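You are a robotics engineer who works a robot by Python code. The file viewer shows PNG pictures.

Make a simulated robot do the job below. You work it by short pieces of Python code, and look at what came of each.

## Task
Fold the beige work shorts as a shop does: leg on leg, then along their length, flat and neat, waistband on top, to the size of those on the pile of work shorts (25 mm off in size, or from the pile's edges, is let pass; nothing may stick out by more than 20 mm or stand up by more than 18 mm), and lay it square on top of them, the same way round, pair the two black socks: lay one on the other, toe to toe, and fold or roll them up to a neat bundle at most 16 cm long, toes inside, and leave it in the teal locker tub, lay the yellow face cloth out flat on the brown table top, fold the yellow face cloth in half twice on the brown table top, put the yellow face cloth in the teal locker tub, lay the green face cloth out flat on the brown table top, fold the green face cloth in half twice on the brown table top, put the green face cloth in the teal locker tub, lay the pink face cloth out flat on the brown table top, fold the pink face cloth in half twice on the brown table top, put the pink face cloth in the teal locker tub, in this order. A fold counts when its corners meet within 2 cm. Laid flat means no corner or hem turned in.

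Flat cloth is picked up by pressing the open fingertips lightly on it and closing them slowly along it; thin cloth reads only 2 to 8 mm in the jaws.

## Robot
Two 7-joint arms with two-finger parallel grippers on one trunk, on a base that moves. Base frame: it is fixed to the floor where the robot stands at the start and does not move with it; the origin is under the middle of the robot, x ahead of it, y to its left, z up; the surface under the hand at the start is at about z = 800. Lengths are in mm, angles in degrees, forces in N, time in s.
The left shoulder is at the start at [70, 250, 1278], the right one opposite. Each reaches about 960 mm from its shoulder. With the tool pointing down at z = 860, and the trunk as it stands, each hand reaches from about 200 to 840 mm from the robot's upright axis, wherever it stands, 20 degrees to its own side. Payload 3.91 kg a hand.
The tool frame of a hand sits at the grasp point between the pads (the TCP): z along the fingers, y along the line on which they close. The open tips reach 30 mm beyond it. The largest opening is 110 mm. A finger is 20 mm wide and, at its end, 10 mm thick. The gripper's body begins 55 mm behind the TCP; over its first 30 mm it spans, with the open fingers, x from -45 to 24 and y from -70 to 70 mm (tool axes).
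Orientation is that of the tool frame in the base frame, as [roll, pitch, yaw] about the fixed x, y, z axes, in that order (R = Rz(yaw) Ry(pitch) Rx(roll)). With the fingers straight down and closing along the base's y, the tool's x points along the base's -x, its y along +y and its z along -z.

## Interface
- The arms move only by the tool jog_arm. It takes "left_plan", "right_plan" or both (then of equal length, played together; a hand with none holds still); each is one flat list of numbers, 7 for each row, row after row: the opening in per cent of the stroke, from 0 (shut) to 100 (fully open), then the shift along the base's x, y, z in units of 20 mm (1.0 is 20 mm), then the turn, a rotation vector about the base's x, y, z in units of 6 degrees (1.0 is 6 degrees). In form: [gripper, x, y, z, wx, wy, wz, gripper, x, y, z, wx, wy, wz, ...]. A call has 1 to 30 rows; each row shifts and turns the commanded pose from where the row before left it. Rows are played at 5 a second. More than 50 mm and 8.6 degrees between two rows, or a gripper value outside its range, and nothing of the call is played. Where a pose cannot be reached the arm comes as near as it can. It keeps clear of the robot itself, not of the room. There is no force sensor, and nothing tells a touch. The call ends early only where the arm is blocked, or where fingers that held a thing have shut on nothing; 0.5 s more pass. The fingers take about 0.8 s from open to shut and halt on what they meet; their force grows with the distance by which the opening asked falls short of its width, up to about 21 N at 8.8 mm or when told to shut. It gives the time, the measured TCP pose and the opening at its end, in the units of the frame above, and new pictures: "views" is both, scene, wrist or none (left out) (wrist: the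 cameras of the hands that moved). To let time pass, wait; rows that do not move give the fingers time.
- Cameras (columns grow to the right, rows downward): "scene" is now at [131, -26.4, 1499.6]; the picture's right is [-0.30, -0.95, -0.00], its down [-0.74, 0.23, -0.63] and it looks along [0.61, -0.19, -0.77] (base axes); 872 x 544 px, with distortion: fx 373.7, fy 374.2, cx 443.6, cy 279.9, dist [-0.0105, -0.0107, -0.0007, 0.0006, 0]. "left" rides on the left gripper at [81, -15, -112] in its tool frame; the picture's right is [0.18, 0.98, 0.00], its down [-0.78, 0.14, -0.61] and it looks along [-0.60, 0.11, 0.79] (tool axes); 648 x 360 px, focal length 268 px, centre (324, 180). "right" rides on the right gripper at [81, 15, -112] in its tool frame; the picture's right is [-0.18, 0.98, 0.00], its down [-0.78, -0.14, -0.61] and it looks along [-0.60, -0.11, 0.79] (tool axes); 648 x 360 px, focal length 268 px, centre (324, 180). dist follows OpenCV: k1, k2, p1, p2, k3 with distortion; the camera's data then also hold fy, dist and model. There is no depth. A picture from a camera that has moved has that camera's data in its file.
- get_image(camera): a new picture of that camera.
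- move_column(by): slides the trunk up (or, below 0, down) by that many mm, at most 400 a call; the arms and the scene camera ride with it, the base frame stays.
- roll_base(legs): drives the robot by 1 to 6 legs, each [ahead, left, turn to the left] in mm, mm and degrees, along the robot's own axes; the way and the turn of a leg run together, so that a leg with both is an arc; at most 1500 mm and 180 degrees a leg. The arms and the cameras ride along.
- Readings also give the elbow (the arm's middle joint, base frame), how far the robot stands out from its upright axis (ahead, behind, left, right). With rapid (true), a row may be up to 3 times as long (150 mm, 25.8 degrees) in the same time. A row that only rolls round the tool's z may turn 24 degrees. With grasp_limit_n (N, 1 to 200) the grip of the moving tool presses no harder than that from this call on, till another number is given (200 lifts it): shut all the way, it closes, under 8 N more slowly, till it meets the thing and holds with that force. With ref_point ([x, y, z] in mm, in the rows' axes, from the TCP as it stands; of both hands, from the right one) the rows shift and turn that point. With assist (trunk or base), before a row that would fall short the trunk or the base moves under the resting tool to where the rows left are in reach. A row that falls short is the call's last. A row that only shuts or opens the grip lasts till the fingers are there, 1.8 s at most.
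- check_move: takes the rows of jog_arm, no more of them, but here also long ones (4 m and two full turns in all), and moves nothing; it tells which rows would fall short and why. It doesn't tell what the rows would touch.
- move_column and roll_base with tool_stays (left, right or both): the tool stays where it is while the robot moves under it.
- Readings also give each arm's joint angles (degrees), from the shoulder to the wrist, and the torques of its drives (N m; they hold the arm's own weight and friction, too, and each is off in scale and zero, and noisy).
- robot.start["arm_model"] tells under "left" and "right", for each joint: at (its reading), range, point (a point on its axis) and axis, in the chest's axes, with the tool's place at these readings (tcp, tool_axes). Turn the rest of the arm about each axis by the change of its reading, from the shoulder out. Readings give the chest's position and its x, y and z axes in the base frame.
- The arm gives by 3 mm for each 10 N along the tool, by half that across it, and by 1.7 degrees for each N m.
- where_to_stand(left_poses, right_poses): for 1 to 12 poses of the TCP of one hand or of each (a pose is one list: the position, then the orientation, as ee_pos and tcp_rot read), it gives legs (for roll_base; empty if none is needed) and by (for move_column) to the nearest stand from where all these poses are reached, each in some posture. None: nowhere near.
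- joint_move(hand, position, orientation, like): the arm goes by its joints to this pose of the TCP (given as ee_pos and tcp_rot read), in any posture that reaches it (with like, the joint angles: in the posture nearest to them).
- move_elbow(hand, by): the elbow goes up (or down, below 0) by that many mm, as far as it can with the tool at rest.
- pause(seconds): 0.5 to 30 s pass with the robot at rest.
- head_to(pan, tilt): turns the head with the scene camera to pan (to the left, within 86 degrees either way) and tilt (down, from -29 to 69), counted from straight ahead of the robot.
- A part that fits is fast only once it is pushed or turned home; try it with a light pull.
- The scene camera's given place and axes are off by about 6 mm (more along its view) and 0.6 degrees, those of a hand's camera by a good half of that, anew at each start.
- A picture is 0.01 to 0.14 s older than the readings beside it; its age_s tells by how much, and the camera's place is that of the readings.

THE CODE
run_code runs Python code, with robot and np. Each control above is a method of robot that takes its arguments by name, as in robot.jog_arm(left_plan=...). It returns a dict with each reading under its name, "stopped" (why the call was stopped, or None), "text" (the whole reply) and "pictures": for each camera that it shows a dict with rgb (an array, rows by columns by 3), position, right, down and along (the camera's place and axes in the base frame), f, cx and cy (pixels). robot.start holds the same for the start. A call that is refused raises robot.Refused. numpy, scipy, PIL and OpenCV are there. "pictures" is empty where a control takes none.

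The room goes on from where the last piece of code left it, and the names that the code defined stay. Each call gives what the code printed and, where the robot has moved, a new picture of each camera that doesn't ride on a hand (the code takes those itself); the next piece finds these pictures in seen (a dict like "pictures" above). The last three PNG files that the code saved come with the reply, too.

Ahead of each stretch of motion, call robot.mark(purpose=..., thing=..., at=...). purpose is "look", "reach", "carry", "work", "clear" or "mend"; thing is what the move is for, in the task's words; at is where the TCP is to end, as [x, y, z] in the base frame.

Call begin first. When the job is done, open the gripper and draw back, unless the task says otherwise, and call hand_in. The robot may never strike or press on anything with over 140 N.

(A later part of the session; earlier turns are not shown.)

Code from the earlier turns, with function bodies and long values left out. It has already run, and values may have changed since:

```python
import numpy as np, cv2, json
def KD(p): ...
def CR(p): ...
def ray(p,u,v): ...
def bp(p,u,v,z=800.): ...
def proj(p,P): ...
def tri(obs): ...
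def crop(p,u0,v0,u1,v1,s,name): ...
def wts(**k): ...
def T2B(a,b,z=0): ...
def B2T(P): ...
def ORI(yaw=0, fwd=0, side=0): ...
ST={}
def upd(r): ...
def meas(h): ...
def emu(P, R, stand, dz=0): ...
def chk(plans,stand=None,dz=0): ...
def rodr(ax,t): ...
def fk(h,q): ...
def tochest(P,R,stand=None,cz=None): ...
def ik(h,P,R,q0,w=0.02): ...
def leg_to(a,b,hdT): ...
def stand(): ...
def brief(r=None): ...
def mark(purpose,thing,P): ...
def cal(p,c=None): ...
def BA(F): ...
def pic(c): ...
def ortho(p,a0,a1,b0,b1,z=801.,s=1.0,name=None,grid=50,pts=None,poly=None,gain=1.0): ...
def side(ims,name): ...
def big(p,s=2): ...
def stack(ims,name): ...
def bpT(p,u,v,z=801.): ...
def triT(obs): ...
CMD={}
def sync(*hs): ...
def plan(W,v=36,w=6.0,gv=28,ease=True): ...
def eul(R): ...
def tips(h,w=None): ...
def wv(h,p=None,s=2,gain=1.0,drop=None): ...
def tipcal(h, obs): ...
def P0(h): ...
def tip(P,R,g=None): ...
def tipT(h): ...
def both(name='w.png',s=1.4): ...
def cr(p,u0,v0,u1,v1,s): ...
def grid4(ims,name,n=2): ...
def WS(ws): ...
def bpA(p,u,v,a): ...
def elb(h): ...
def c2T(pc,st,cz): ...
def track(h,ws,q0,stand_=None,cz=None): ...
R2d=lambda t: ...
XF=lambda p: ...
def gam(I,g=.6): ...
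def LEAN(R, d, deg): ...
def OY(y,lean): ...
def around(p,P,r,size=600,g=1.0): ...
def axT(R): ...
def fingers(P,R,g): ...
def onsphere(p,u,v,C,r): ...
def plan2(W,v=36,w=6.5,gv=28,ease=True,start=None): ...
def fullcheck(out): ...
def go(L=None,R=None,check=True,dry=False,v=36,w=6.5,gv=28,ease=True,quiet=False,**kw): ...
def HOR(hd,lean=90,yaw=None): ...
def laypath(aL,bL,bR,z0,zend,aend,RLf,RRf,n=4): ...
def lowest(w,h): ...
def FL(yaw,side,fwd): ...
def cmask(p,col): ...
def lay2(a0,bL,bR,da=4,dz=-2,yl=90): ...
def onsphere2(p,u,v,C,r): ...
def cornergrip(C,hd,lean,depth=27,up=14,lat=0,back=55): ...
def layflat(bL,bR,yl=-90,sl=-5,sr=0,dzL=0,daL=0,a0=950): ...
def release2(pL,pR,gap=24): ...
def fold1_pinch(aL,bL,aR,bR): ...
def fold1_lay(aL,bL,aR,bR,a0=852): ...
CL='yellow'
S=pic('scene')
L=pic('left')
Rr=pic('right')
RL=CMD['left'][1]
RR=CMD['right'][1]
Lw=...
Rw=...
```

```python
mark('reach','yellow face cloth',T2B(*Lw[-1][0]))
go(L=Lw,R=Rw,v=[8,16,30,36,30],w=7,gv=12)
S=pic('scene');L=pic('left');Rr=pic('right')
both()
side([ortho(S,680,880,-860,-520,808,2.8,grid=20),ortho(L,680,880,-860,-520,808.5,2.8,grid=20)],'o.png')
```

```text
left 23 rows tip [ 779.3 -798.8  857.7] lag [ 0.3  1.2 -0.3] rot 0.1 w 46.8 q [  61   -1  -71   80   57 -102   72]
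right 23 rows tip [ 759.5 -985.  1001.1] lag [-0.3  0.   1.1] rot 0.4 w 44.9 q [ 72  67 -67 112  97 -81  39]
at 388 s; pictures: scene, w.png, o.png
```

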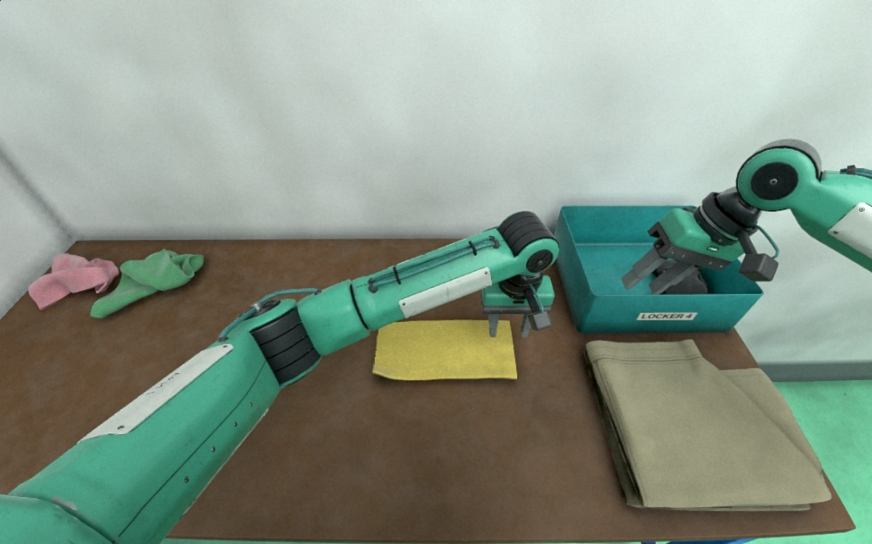

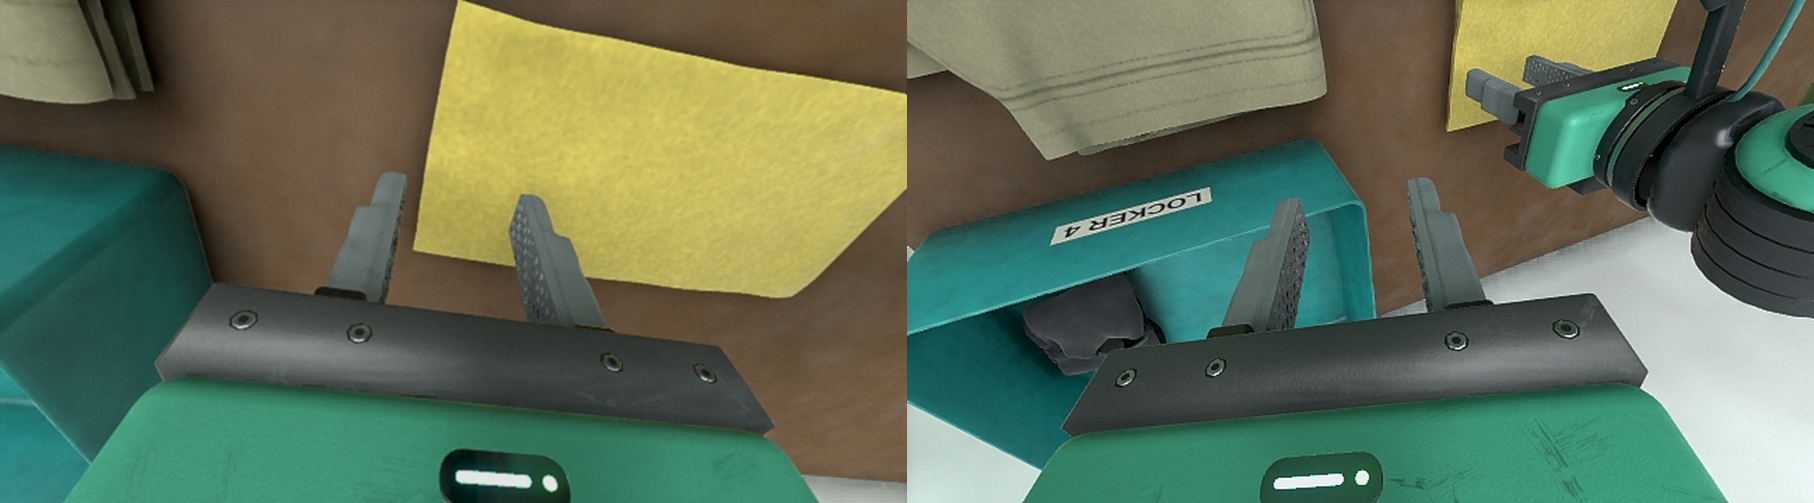

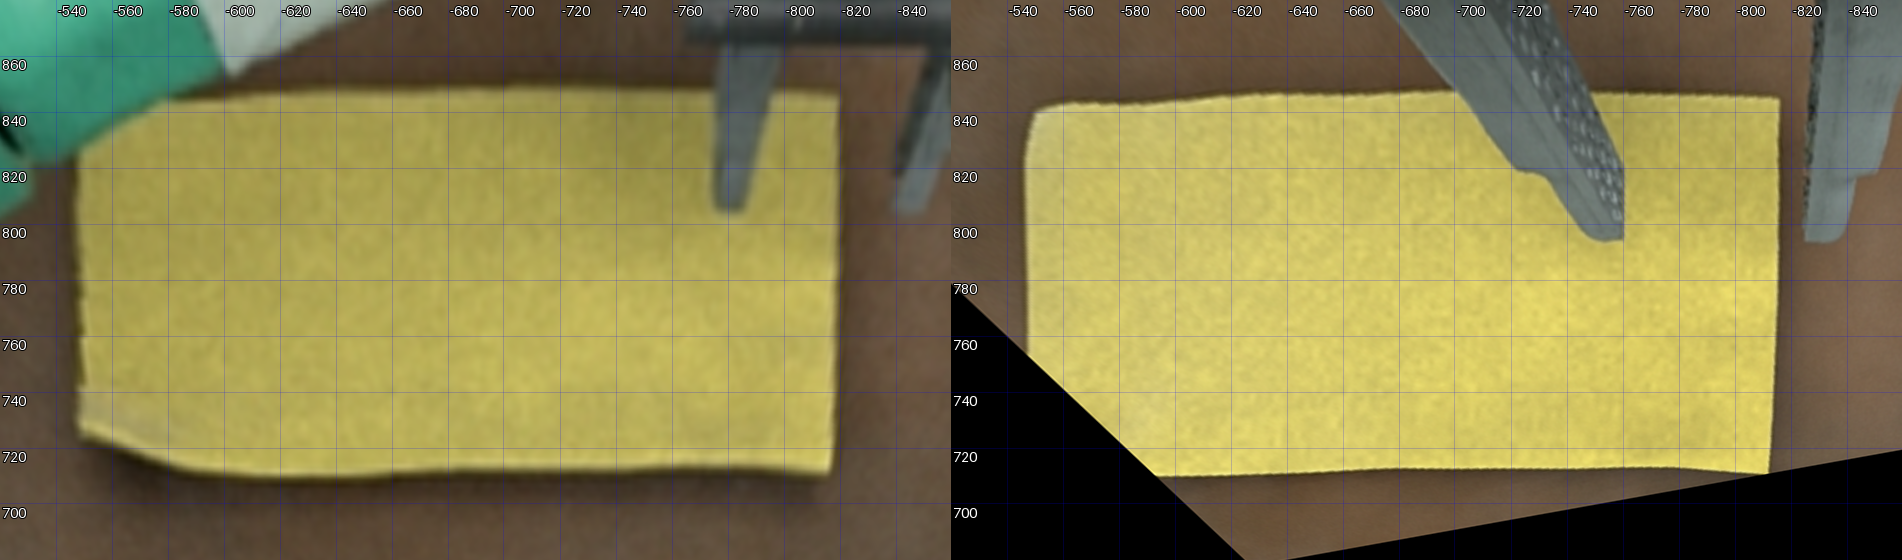

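```python
def edgepinch(E,d,yaw,sgn,zt,thick,depth=36,gap=6,press=2.5,gend=16,maxlean=13):
    # E edge point (a,b); d inward unit dir; sgn=+1 if tool +y finger is the inner one
    E=np.array(E,float);d=np.array(d,float); g0=depth+gap; out=[]
    for g in (g0,(g0+gend)/2,gend):
        ang=min(maxlean,np.degrees(np.arctan2(thick,g+10)))
        R=OY(yaw,-sgn*ang); c=E+d*(depth-g/2)
        z=zt-press+np.sin(np.radians(ang))*(g/2+5)
        out.append(([c[0],c[1],z],R,g))
    return out
W=edgepinch([790,-815.5],[0,1],-1,+1,801.5,7)
for P,R,g in W: print(np.round(P,1),fingers(P,R,g))
P,R,g=W[0]
mark('reach','yellow face cloth',T2B(*tip(P,R)[0]))
go(L=[tip(np.array(P)+[0,0,13],R,g),tip(P,R,g)],v=[20,7])
go(L=[tip(*W[1]),tip(*W[2]),(None,None,0)],v=6,gv=5,ease=False)
S=pic('scene');L=pic('left');Rr=pic('right')
side([cr(L,180,0,480,240,3.3),cr(Rr,340,0,560,160,4.5)],'z.png')
```

```text
[ 790.  -800.5  802.5] (array([ 789.6, -826.3,  799. ]), array([ 790.4, -774.7,  805.9]))
[ 790.  -794.   802.4] (array([ 789.7, -813.2,  799. ]), array([ 790.3, -774.8,  805.9]))
[ 790.  -787.5  801.9] (array([ 789.8, -800.2,  799. ]), array([ 790.2, -774.8,  804.8]))
left 6 rows tip [ 790.8 -798.7  803.4] lag [0.8 1.8 0.9] rot 0.1 w 43.7 q [  61   -5  -76   69   54 -101   68]
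left 7 rows tip [ 790.3 -786.2  804.1] lag [0.2 1.3 2.1] rot 0.1 w 7.8 q [  62   -6  -79   68   54 -104   69]
at 391 s; pictures: scene, z.png
```

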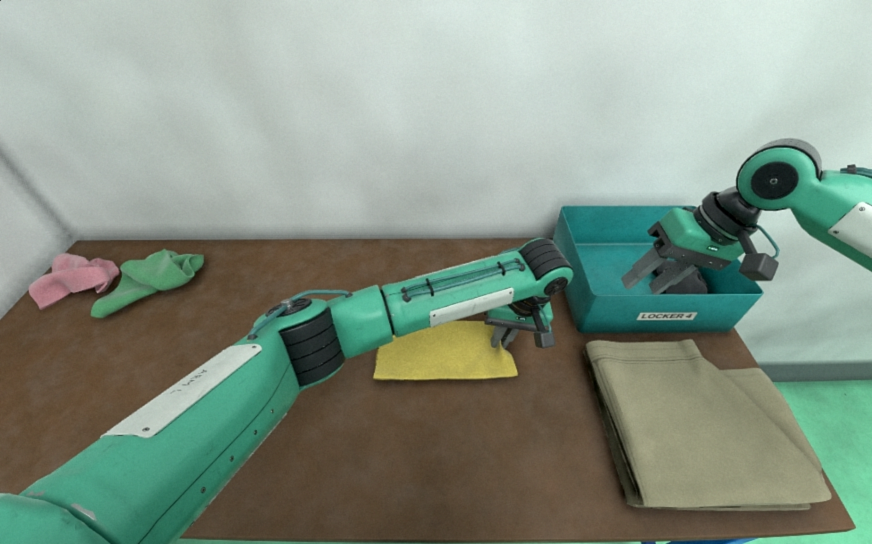

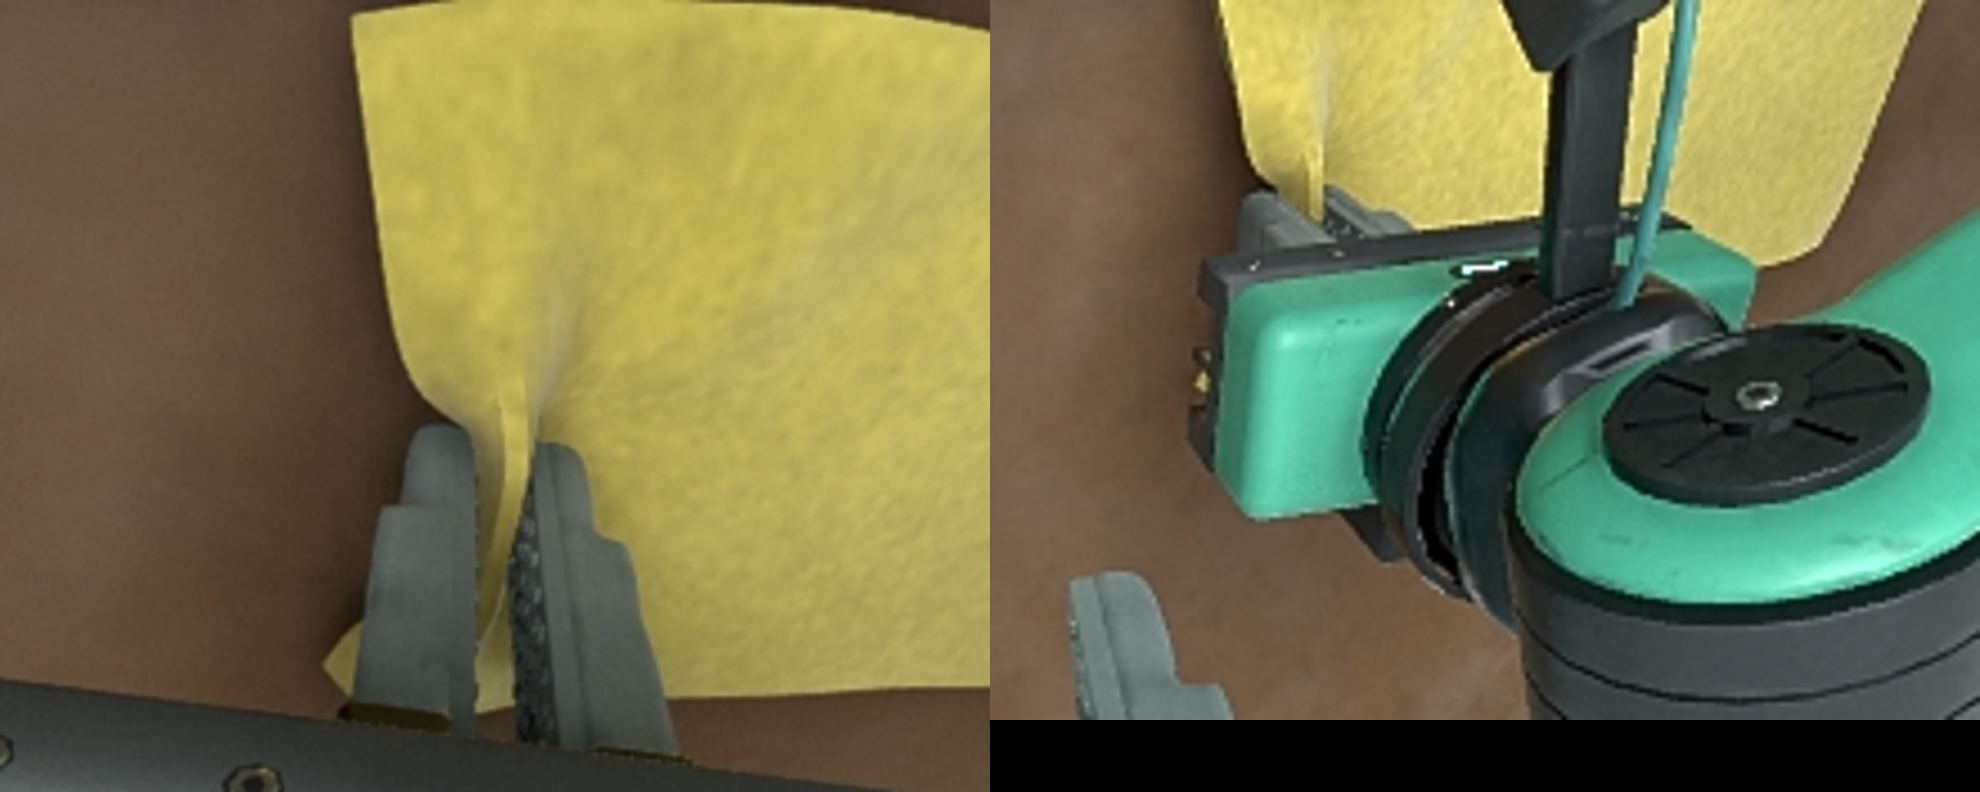

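```python
mark('work','yellow face cloth',T2B(790,-760,890))
go(L=[tip([790,-768,858],OY(-1,-4))],v=16)
S=pic('scene');L=pic('left');Rr=pic('right')
side([cr(L,180,0,480,240,3.2),cr(Rr,340,0,560,160,4.5)],'z.png')
side([cr(S,350,280,560,400,6)],'z2.png')
```

```text
left 5 rows tip [ 791.  -766.4  857.6] lag [ 0.8  1.5 -0.4] rot 0.3 w 6.6 q [  62    2  -72   80   58 -104   70]
at 393 s; pictures: scene, z.png, z2.png
```

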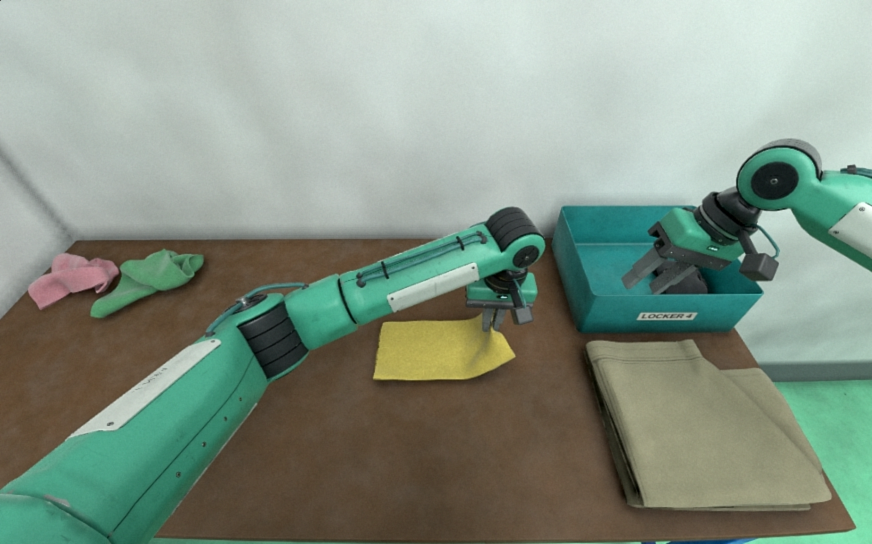

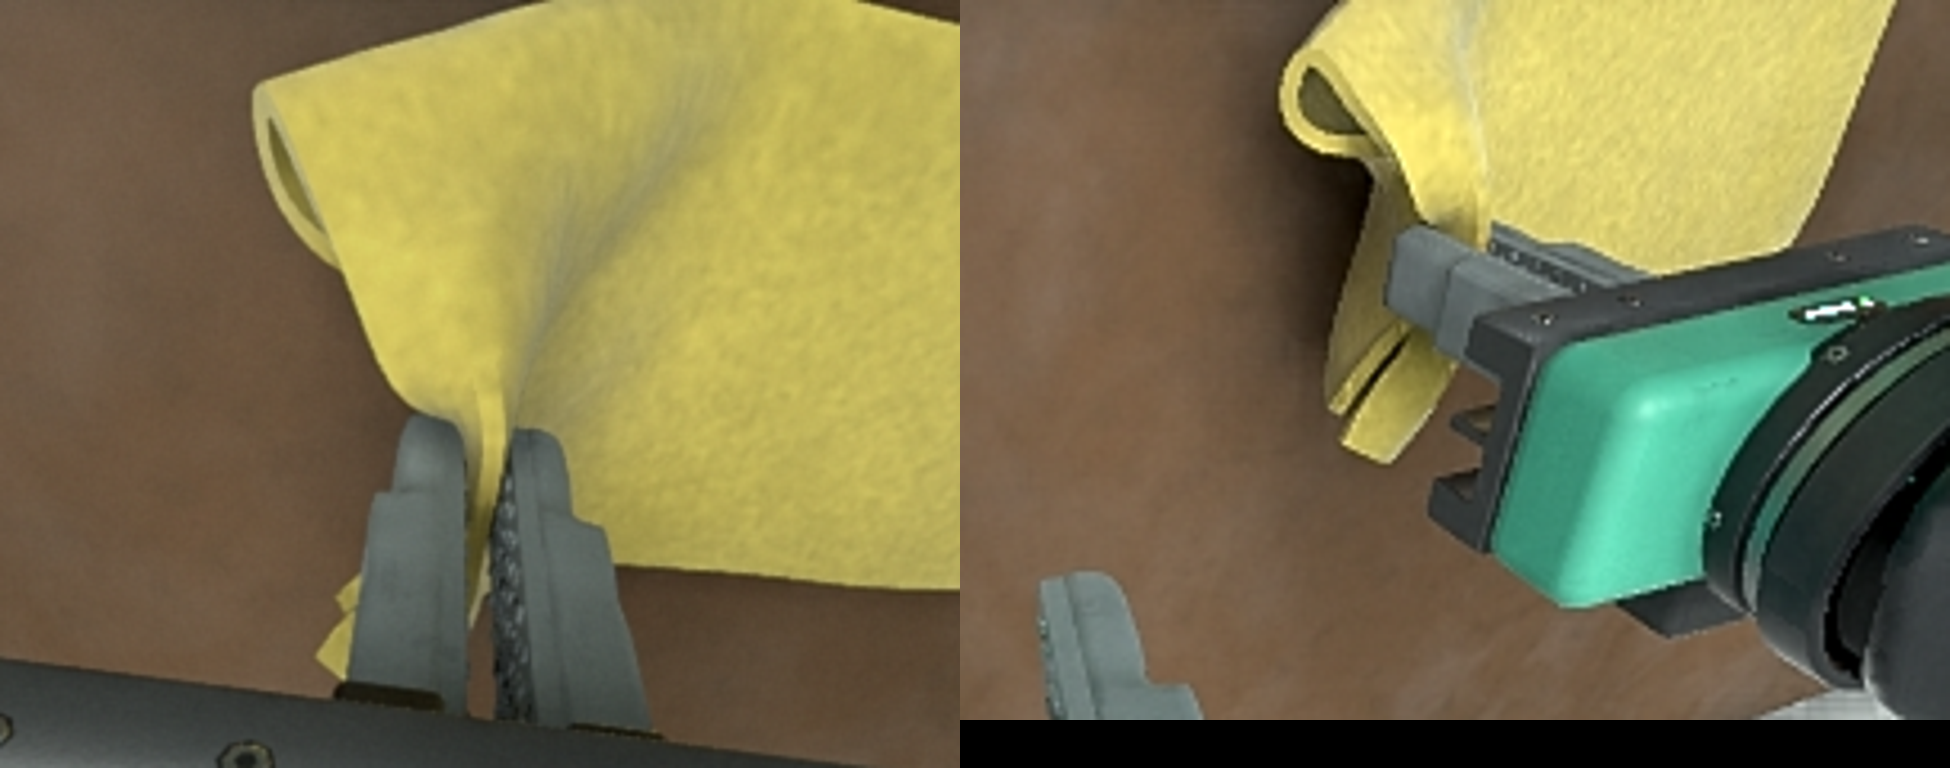

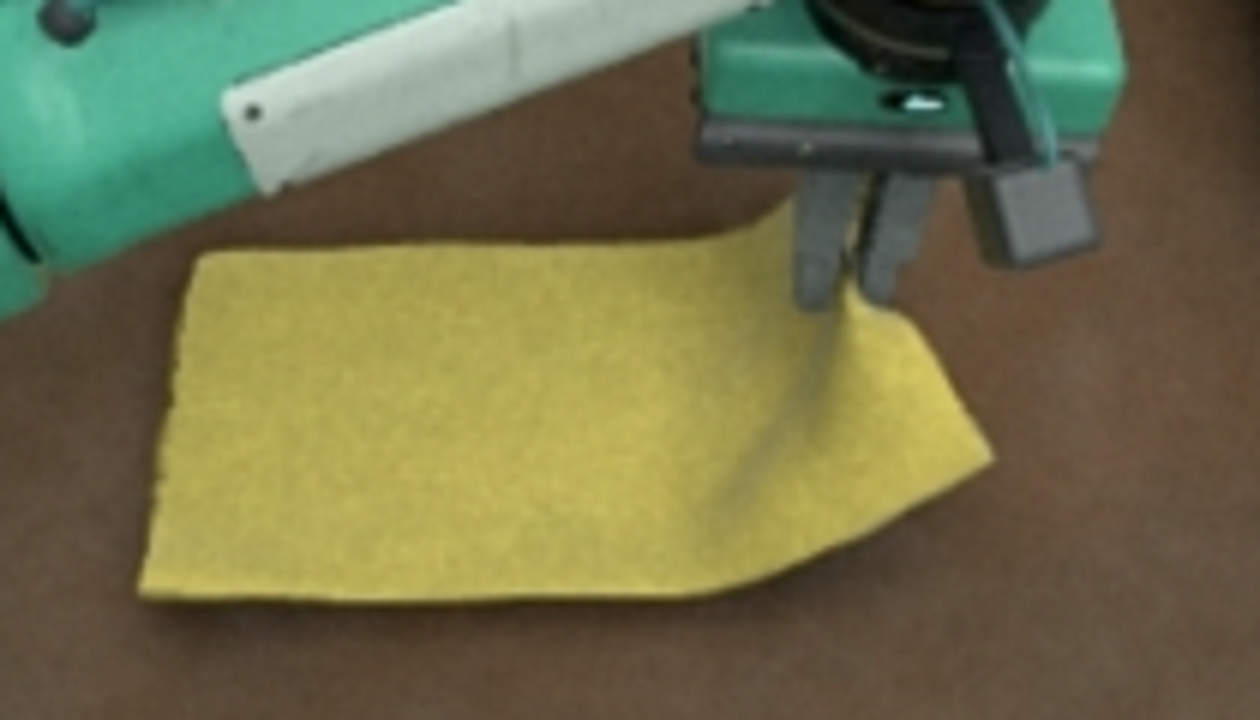

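```python
Lw=[tip([790,-725,888],OY(-1,6)),tip([789,-680,900],OY(-1,18)),tip([788,-622,878],OY(0,34)),tip([787,-592,845],OY(0,42))]
mark('work','yellow face cloth',T2B(*Lw[-1][0]))
go(L=Lw,v=18)
print(elb('left'))
S=pic('scene');L=pic('left');Rr=pic('right')
side([cr(L,130,0,480,280,3),cr(S,350,280,500,400,6)],'z.png')
```

```text
left 15 rows tip [ 787.5 -590.   845.5] lag [0.4 2.  0.5] rot 0.4 w 6.2 q [ 36  36 -44 100  81 -73  42]
[ 505. -207.  944.]
at 396 s; pictures: scene, z.png
```

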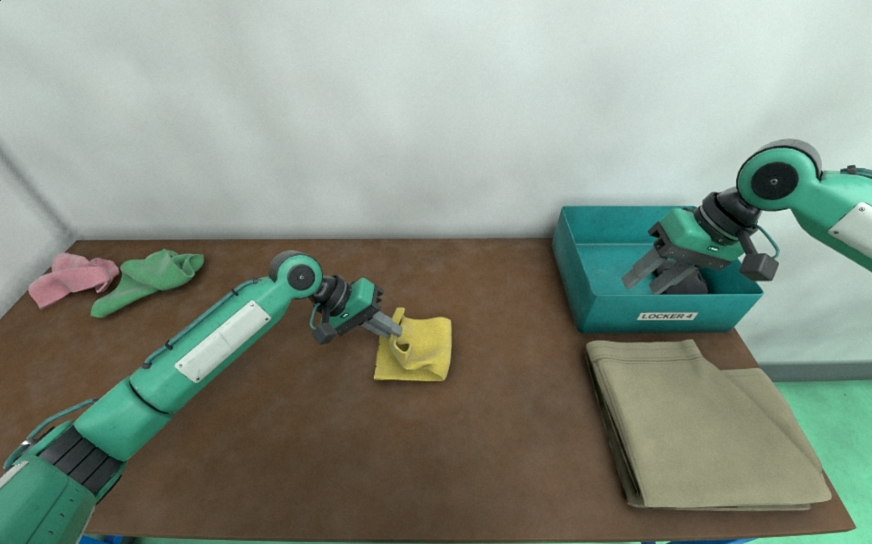

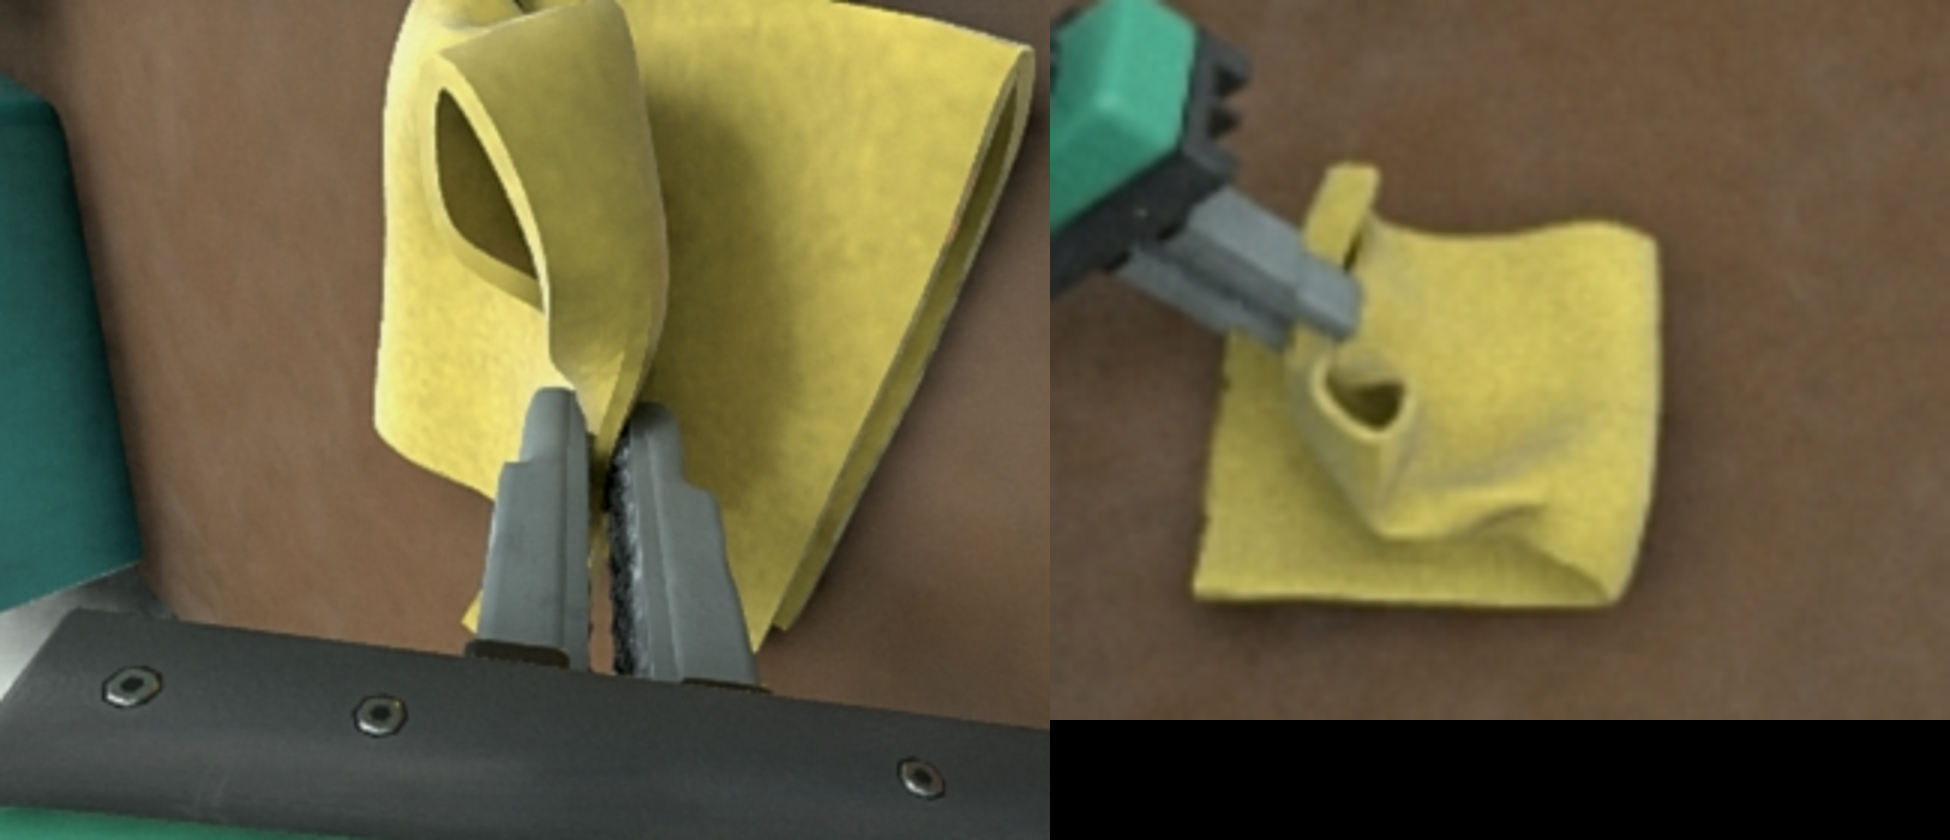

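```python
Rf=OY(0,45)
print(lowest(tip([788,-582,822],Rf),'left'))
go(L=[tip([788,-583,822],Rf)],v=10)
go(L=[tip([788,-592,831],Rf,32)],v=5,gv=10,ease=False)
print(elb('left'))
S=pic('scene');L=pic('left');Rr=pic('right')
side([cr(L,130,0,480,280,3),cr(S,350,280,500,400,6)],'z.png')
```

```text
{'body': np.float64(838.3), 'tip': np.float64(813.5), 'cam': np.float64(912.5)}
left 4 rows tip [ 788.2 -581.3  821.9] lag [ 0.3  1.7 -0.1] rot 0.2 w 6.2 q [ 34  36 -43  97  84 -71  36]
left 4 rows tip [ 788.4 -590.7  830.8] lag [ 0.4  1.3 -0.2] rot 0.1 w 32.4 q [ 34  36 -43  98  83 -71  37]
[ 495. -209.  935.]
at 399 s; pictures: scene, z.png
```

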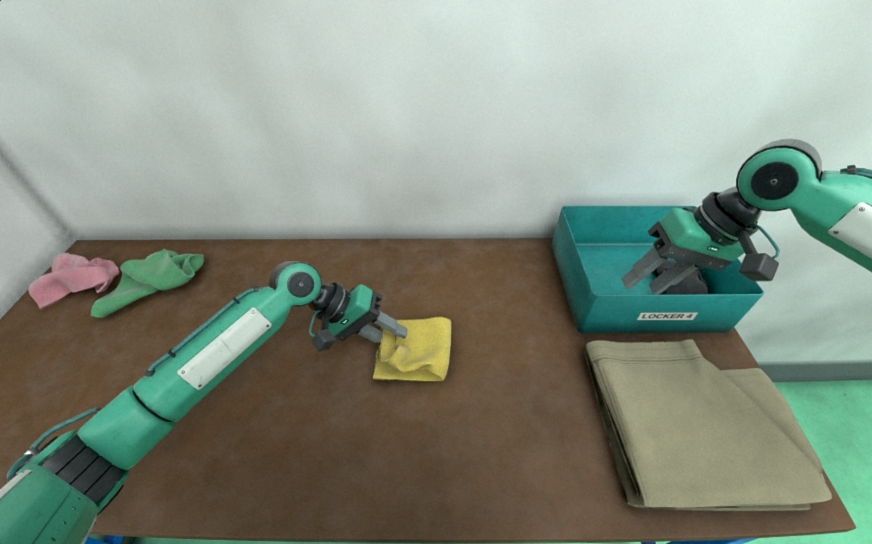

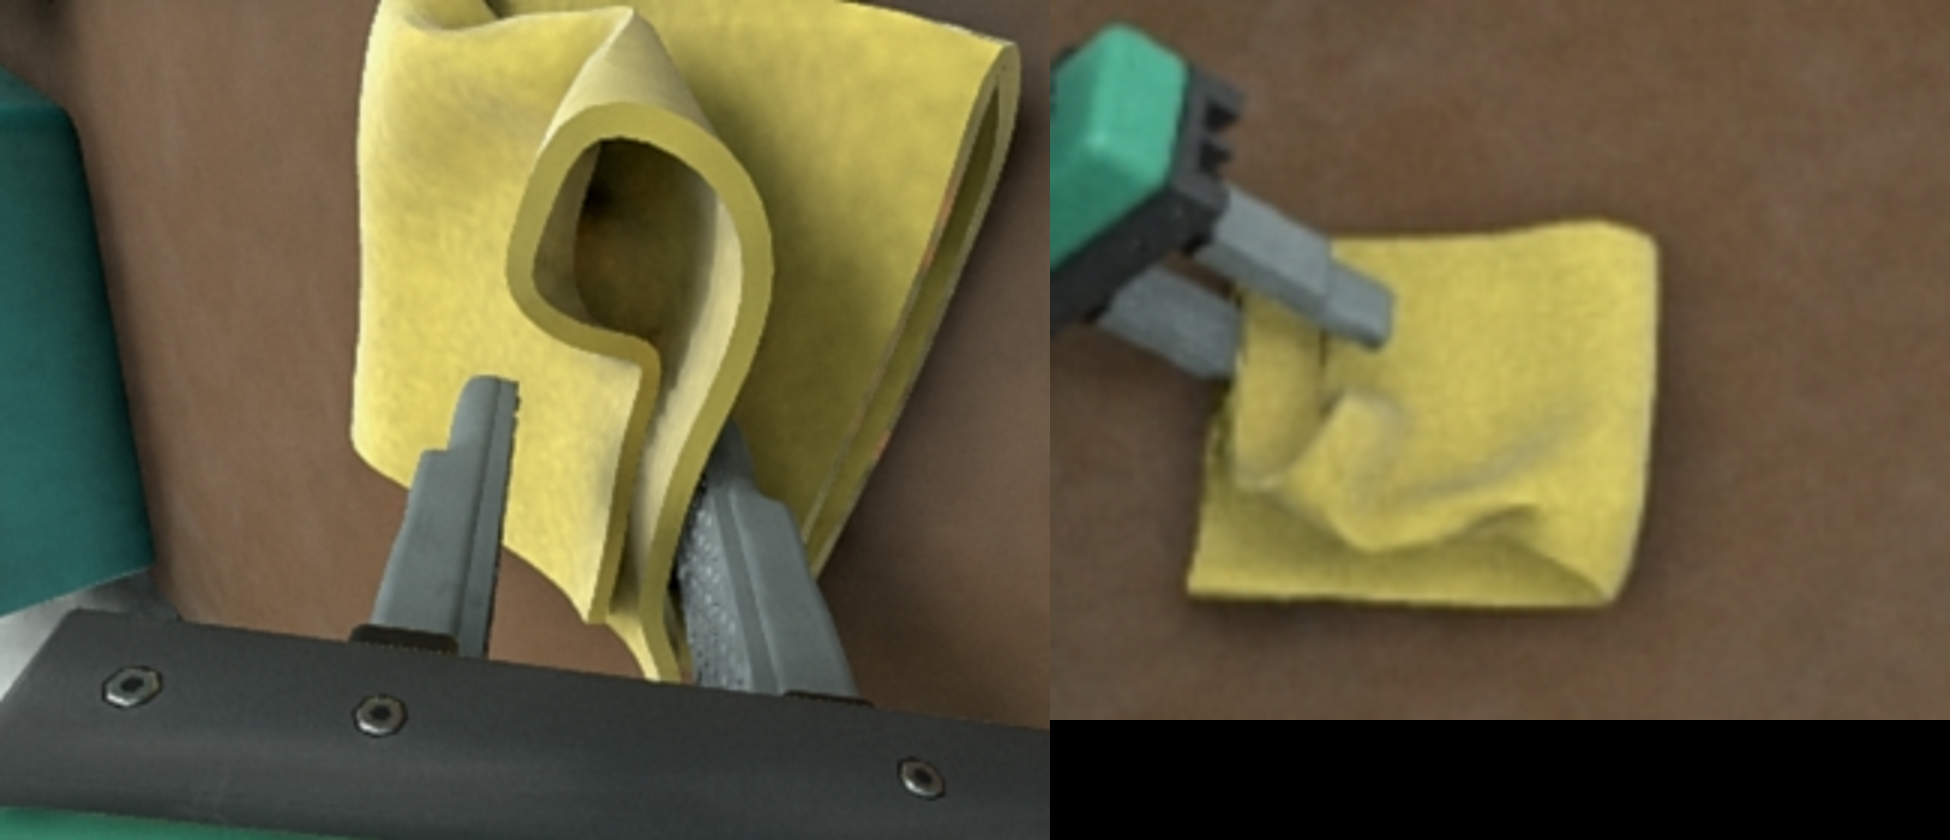

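```python
mark('clear','yellow face cloth',T2B(788,-520,880))
go(L=[tip([788,-548,833],Rf,32),tip([785,-535,862],OY(0,40),34)],v=12)
S=pic('scene');L=pic('left');Rr=pic('right')
side([cr(L,130,0,480,280,3),cr(S,350,280,500,400,6)],'z.png')
side([ortho(S,690,880,-720,-520,812,4.5,grid=20),ortho(L,690,880,-720,-520,812,4.5,grid=20)],'o.png')
```

```text
left 9 rows tip [ 785.1 -533.   862.5] lag [0.1 2.1 0.4] rot 0.2 w 32.4 q [ 37  42 -42 102  86 -76  39]
at 401 s; pictures: scene, z.png, o.png
```

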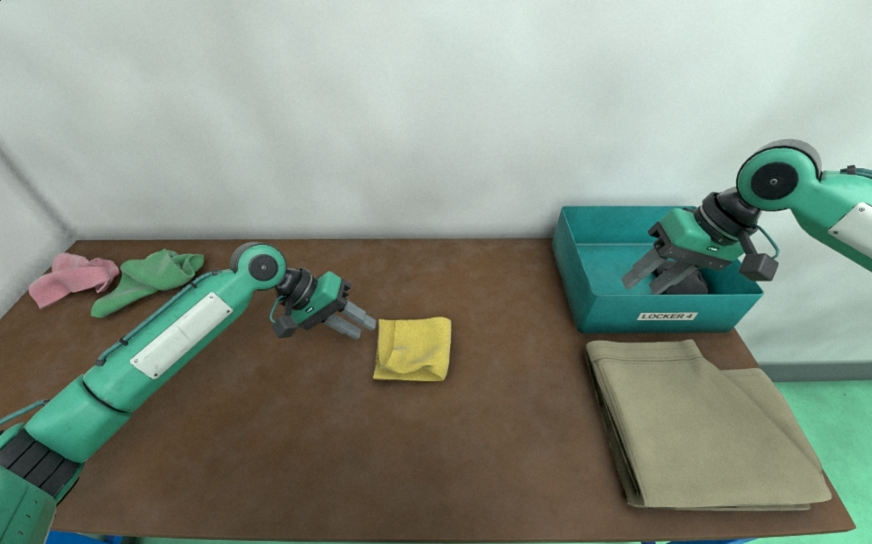

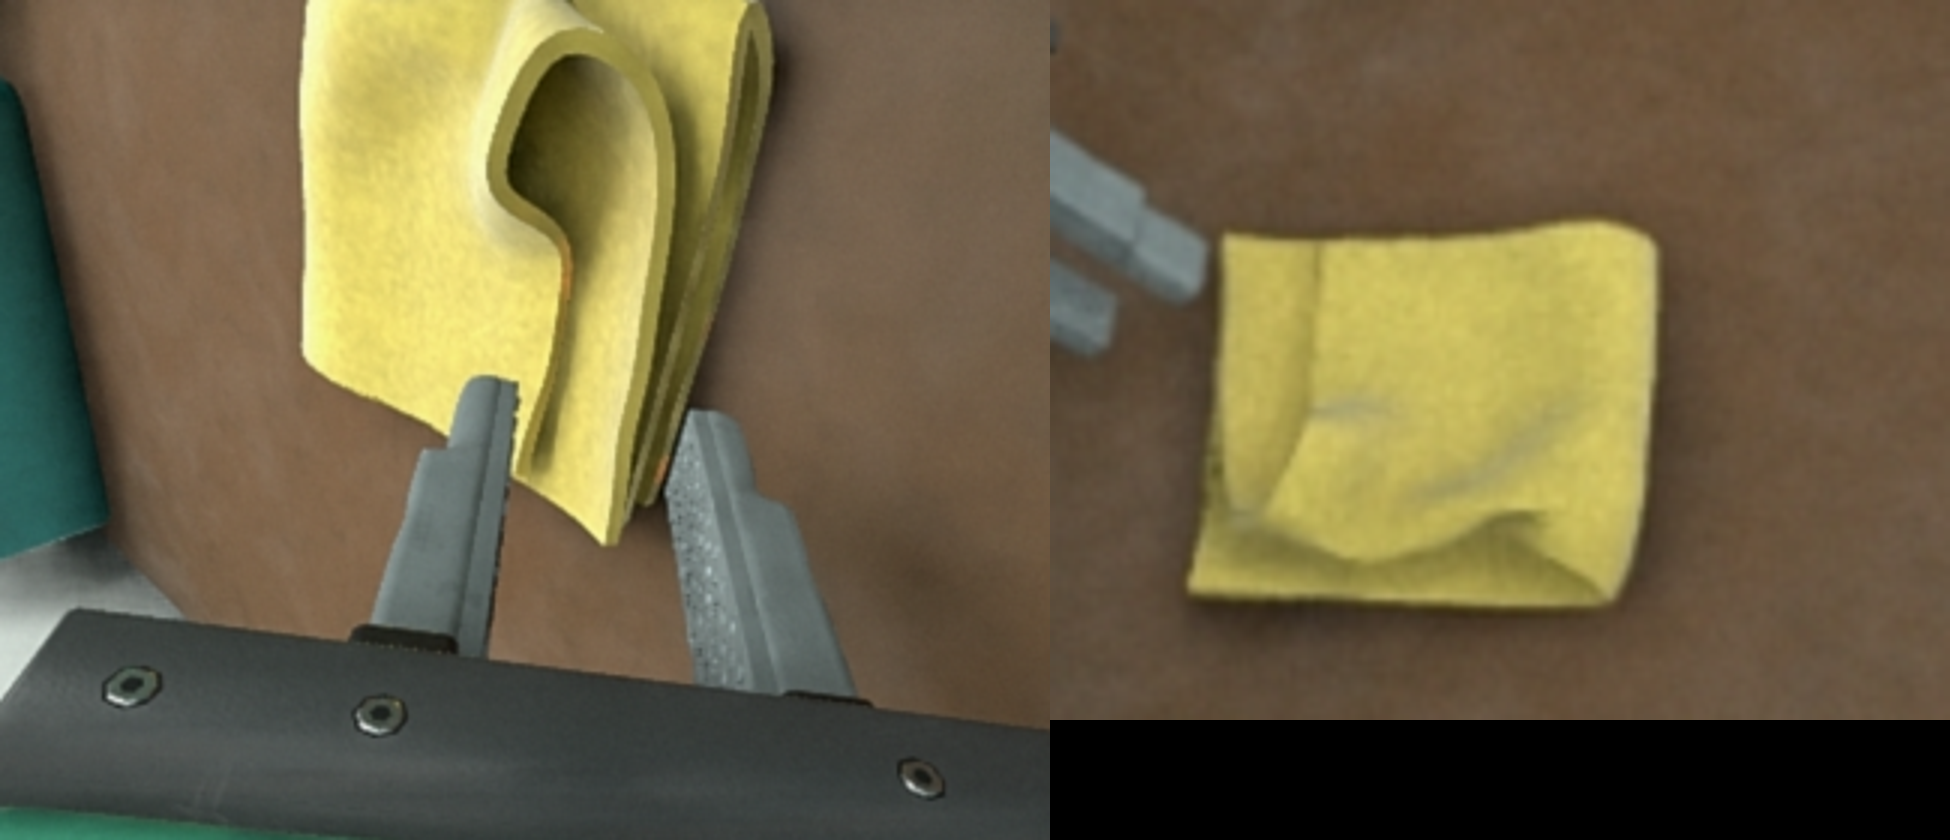

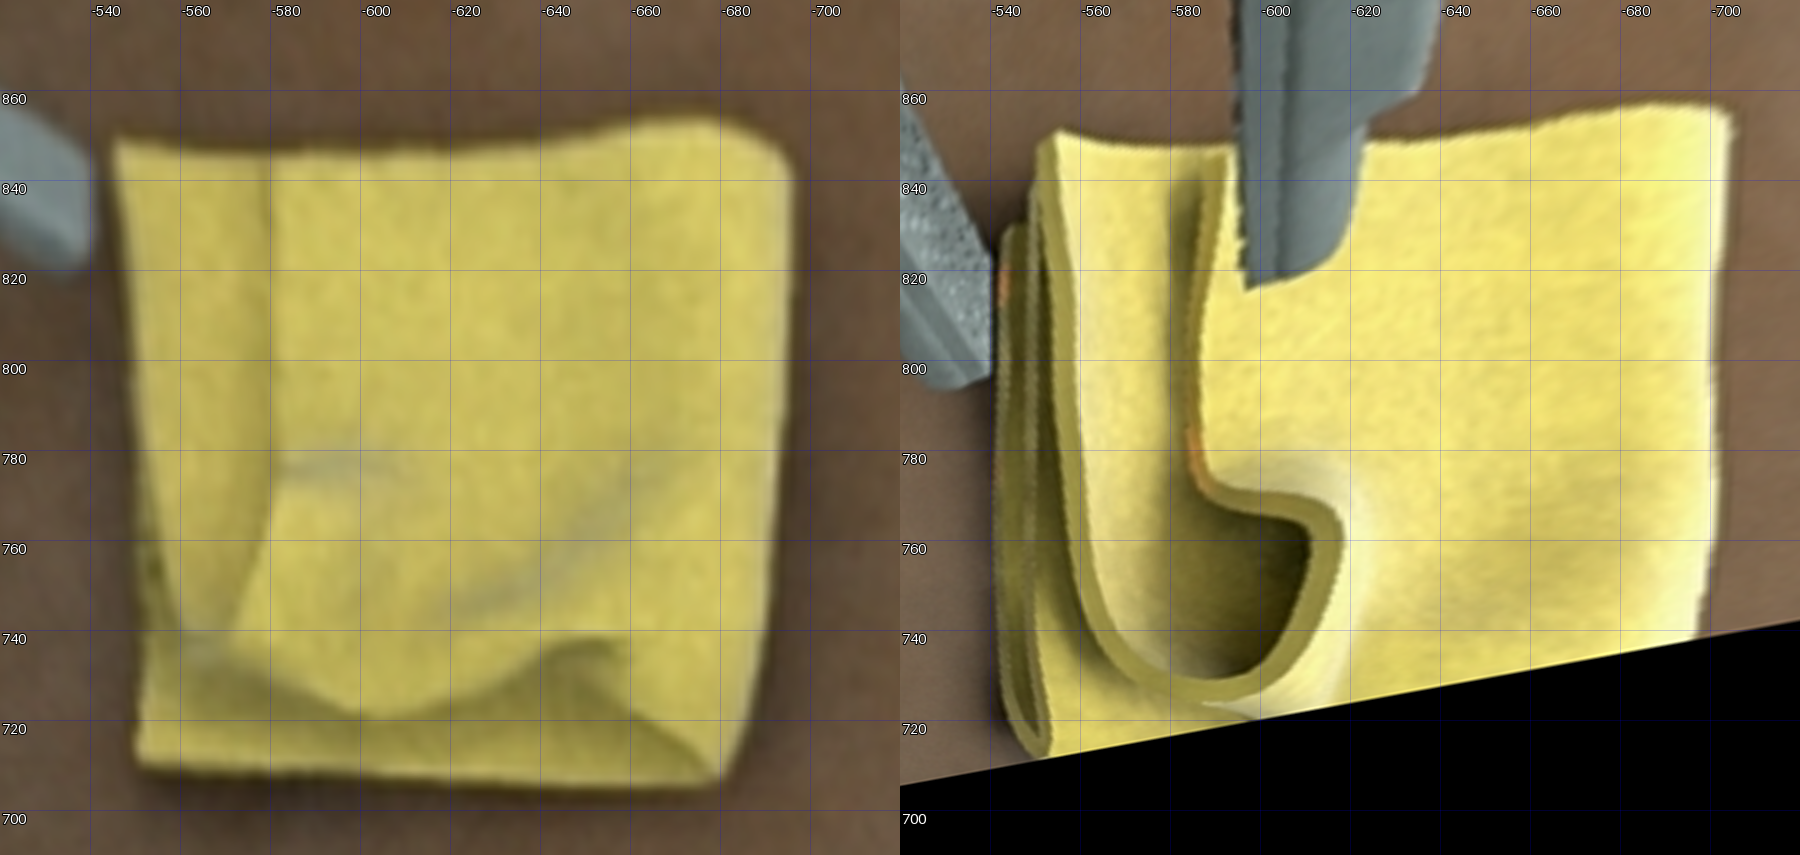

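```python
Rs=OY(0,62); nrm=np.array([0,-np.cos(np.radians(62)),np.sin(np.radians(62))]); fd=np.array([0,-np.sin(np.radians(62)),-np.cos(np.radians(62))])
print(axT(Rs))
p_in=np.array([746,-600,826.5])+15*nrm
print(p_in,lowest(tip(p_in,Rs),'left'))
mark('mend','yellow face cloth',T2B(*tip(p_in,Rs)[0]))
upd(robot.move_elbow(hand='left',by=110)); print(elb('left'))
Lw=[tip([760,-545,868],OY(0,54),30),tip(p_in-42*fd,Rs,30)]
track('left',WS(Lw+[tip(p_in,Rs)]),np.array(ST['left_joint angles']))
go(L=Lw,v=16)
print(elb('left'))
S=pic('scene');L=pic('left')
side([cr(L,130,0,480,280,3),cr(S,350,280,500,400,6)],'z.png')
```

```text
[array([-1.00000000e+00,  5.64328487e-17, -1.24900090e-16]), array([ 1.29001402e-16,  4.69471563e-01, -8.82947593e-01]), array([ 8.84493454e-18, -8.82947593e-01, -4.69471563e-01])]
[ 746.         -607.04207344  839.74421389] {'body': np.float64(824.9), 'tip': np.float64(829.1), 'cam': np.float64(896.9)}
[ 526. -126. 1081.]
left [ 760. -521.  886.] q [ 52.  54. -71. 103. 114. -49.  25.] err 0.0 elbowT [ 494. -115. 1054.]
left [ 746. -543.  874.] q [ 46.  53. -68. 102. 120. -45.  17.] err 0.0 elbowT [ 483. -122. 1027.]
left [ 746. -581.  854.] q [ 46.  48. -70. 101. 117. -42.  19.] err 0.0 elbowT [ 500. -144. 1010.]
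left 6 rows tip [ 747. -568.  860.] lag [1.  2.  0.6] rot 0.1 w 29.2 q [ 46  54 -68 103 121 -45  17]
[ 481. -119. 1031.]
at 404 s; pictures: scene, z.png
```

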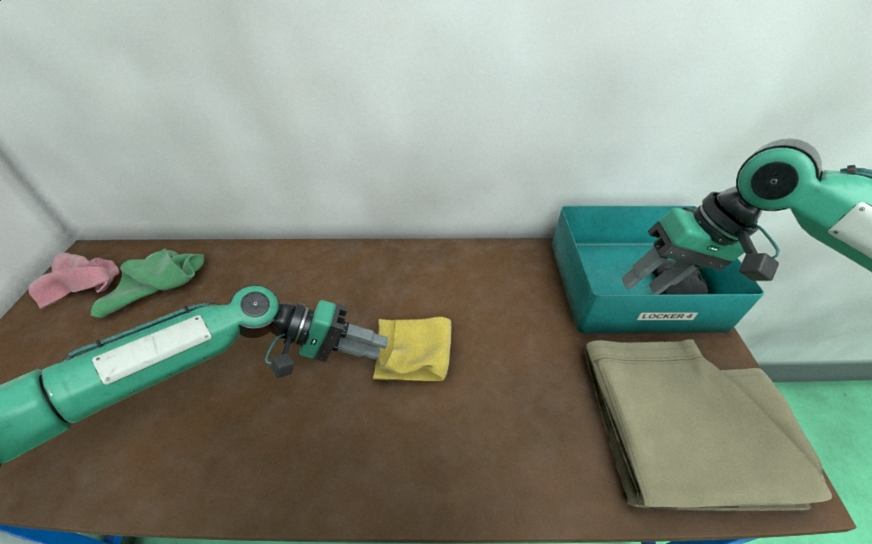

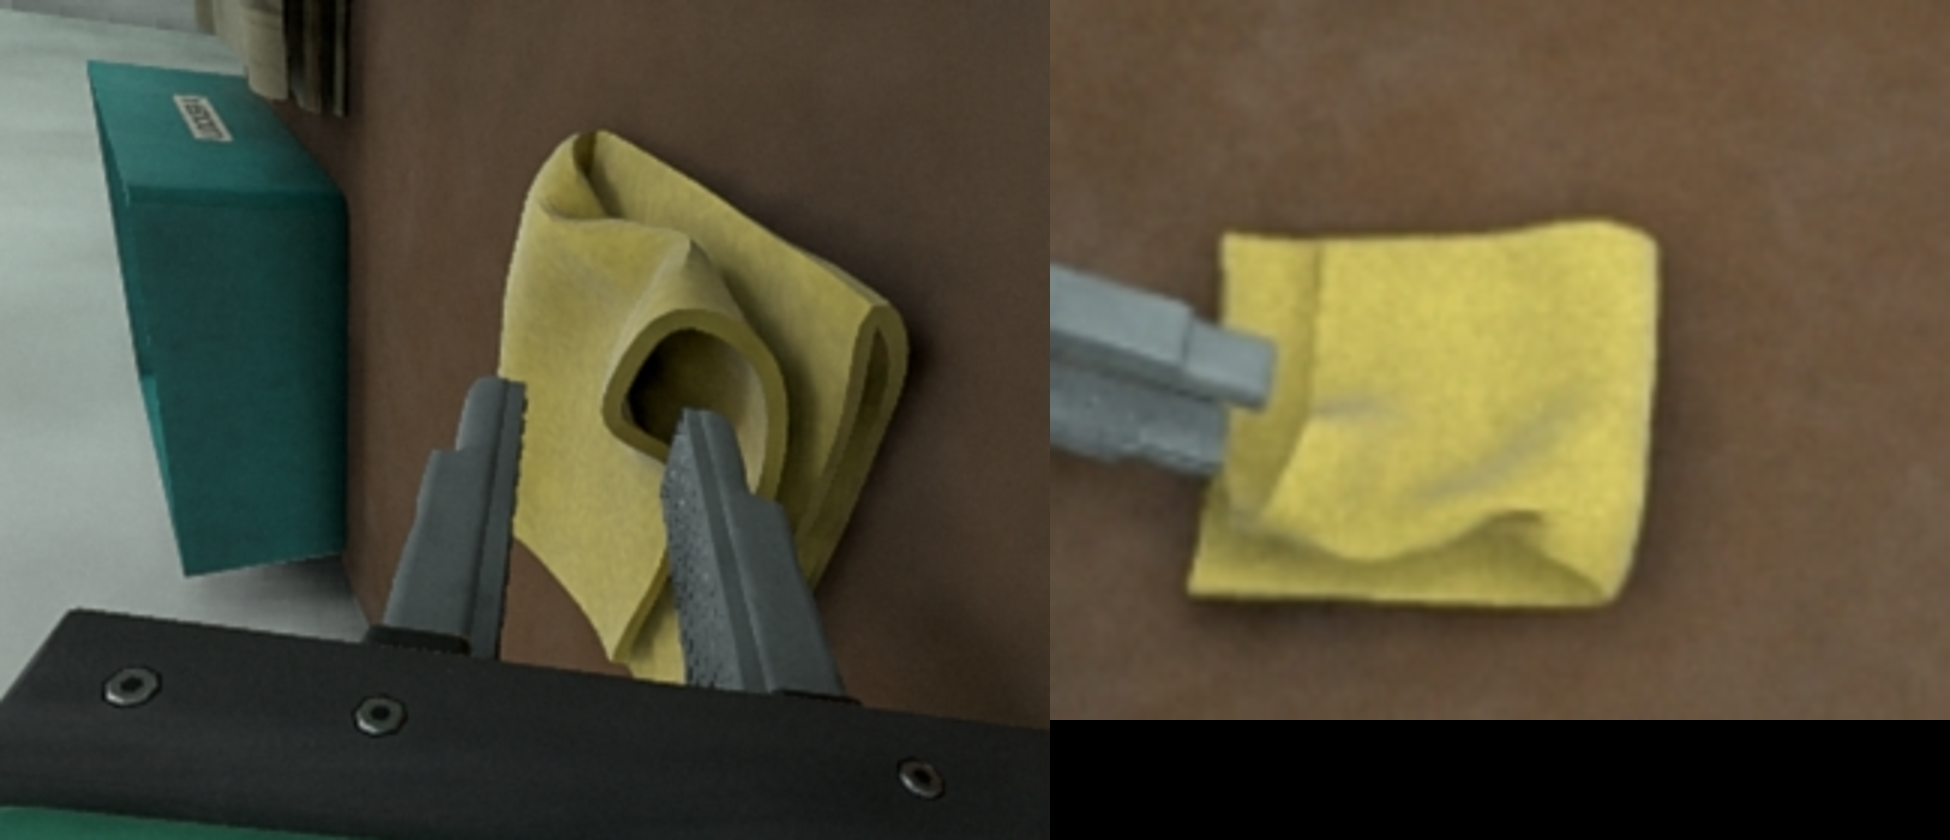

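```python
def bpB(p,u,v,b):
    o=np.array(B2T(p['position'])); d=np.array(p['along'])+np.array(p['right'])*(u-p['cx'])/p['f']+np.array(p['down'])*(v-p['cy'])/p['f']
    d=np.array(B2T(d*100))/100; t=(b-o[1])/d[1]; return (o+t*d).round(1)
print('top',bpB(L,338.3,133.3,-582),'near',bpB(L,363.3,109.3,-570),'bot',bpB(L,386,136.7,-558),'farwall',bpB(L,352,150,-582), 'T1 corner',bpB(L,130+618/3,662/3,-580))
print(triT([(L,130+603/3,412/3),(S,350+(1313-1050)/6,280+420/6)]))
print(triT([(L,130+615/3,660/3),(S,350+(1322-1050)/6,280+242/6)]))
```

```text
top [ 747.4 -582.   844. ] near [ 725.1 -570.   839.3] bot [ 738. -558.  826.] farwall [ 762.5 -582.   828.4] T1 corner [ 835.8 -580.   825.2]
(array([ 752.3, -588.3,  844.4]), array([1.4, 1.4]))
(array([ 835. , -581.8,  825.4]), array([0.8, 0.8]))
at 404 s; pictures: none, as the robot has not moved
```

```python
p_in=np.array([743.5,-602,830])+15*nrm
go(L=[tip(p_in-20*fd,Rs,30),tip(p_in,Rs,30)],v=8)
L=pic('left');im1=cr(L,180,0,480,280,3)
go(L=[tip(p_in+[28,-2,7],Rs,30),tip(p_in+[62,-4,7],Rs,30)],v=8)
S=pic('scene');L=pic('left')
side([im1,cr(L,180,0,480,280,3)],'z.png');side([cr(S,350,280,500,400,6)],'z2.png')
```

```text
left 7 rows tip [ 743.8 -606.9  843. ] lag [ 0.3  2.1 -0.2] rot 0.2 w 29.2 q [ 46  49 -71 103 117 -41  20]
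left 10 rows tip [ 806.5 -611.   850.5] lag [1.  2.1 0.3] rot 0.2 w 29.2 q [ 50  43 -69  92 119 -47  18]
at 408 s; pictures: scene, z.png, z2.png
```

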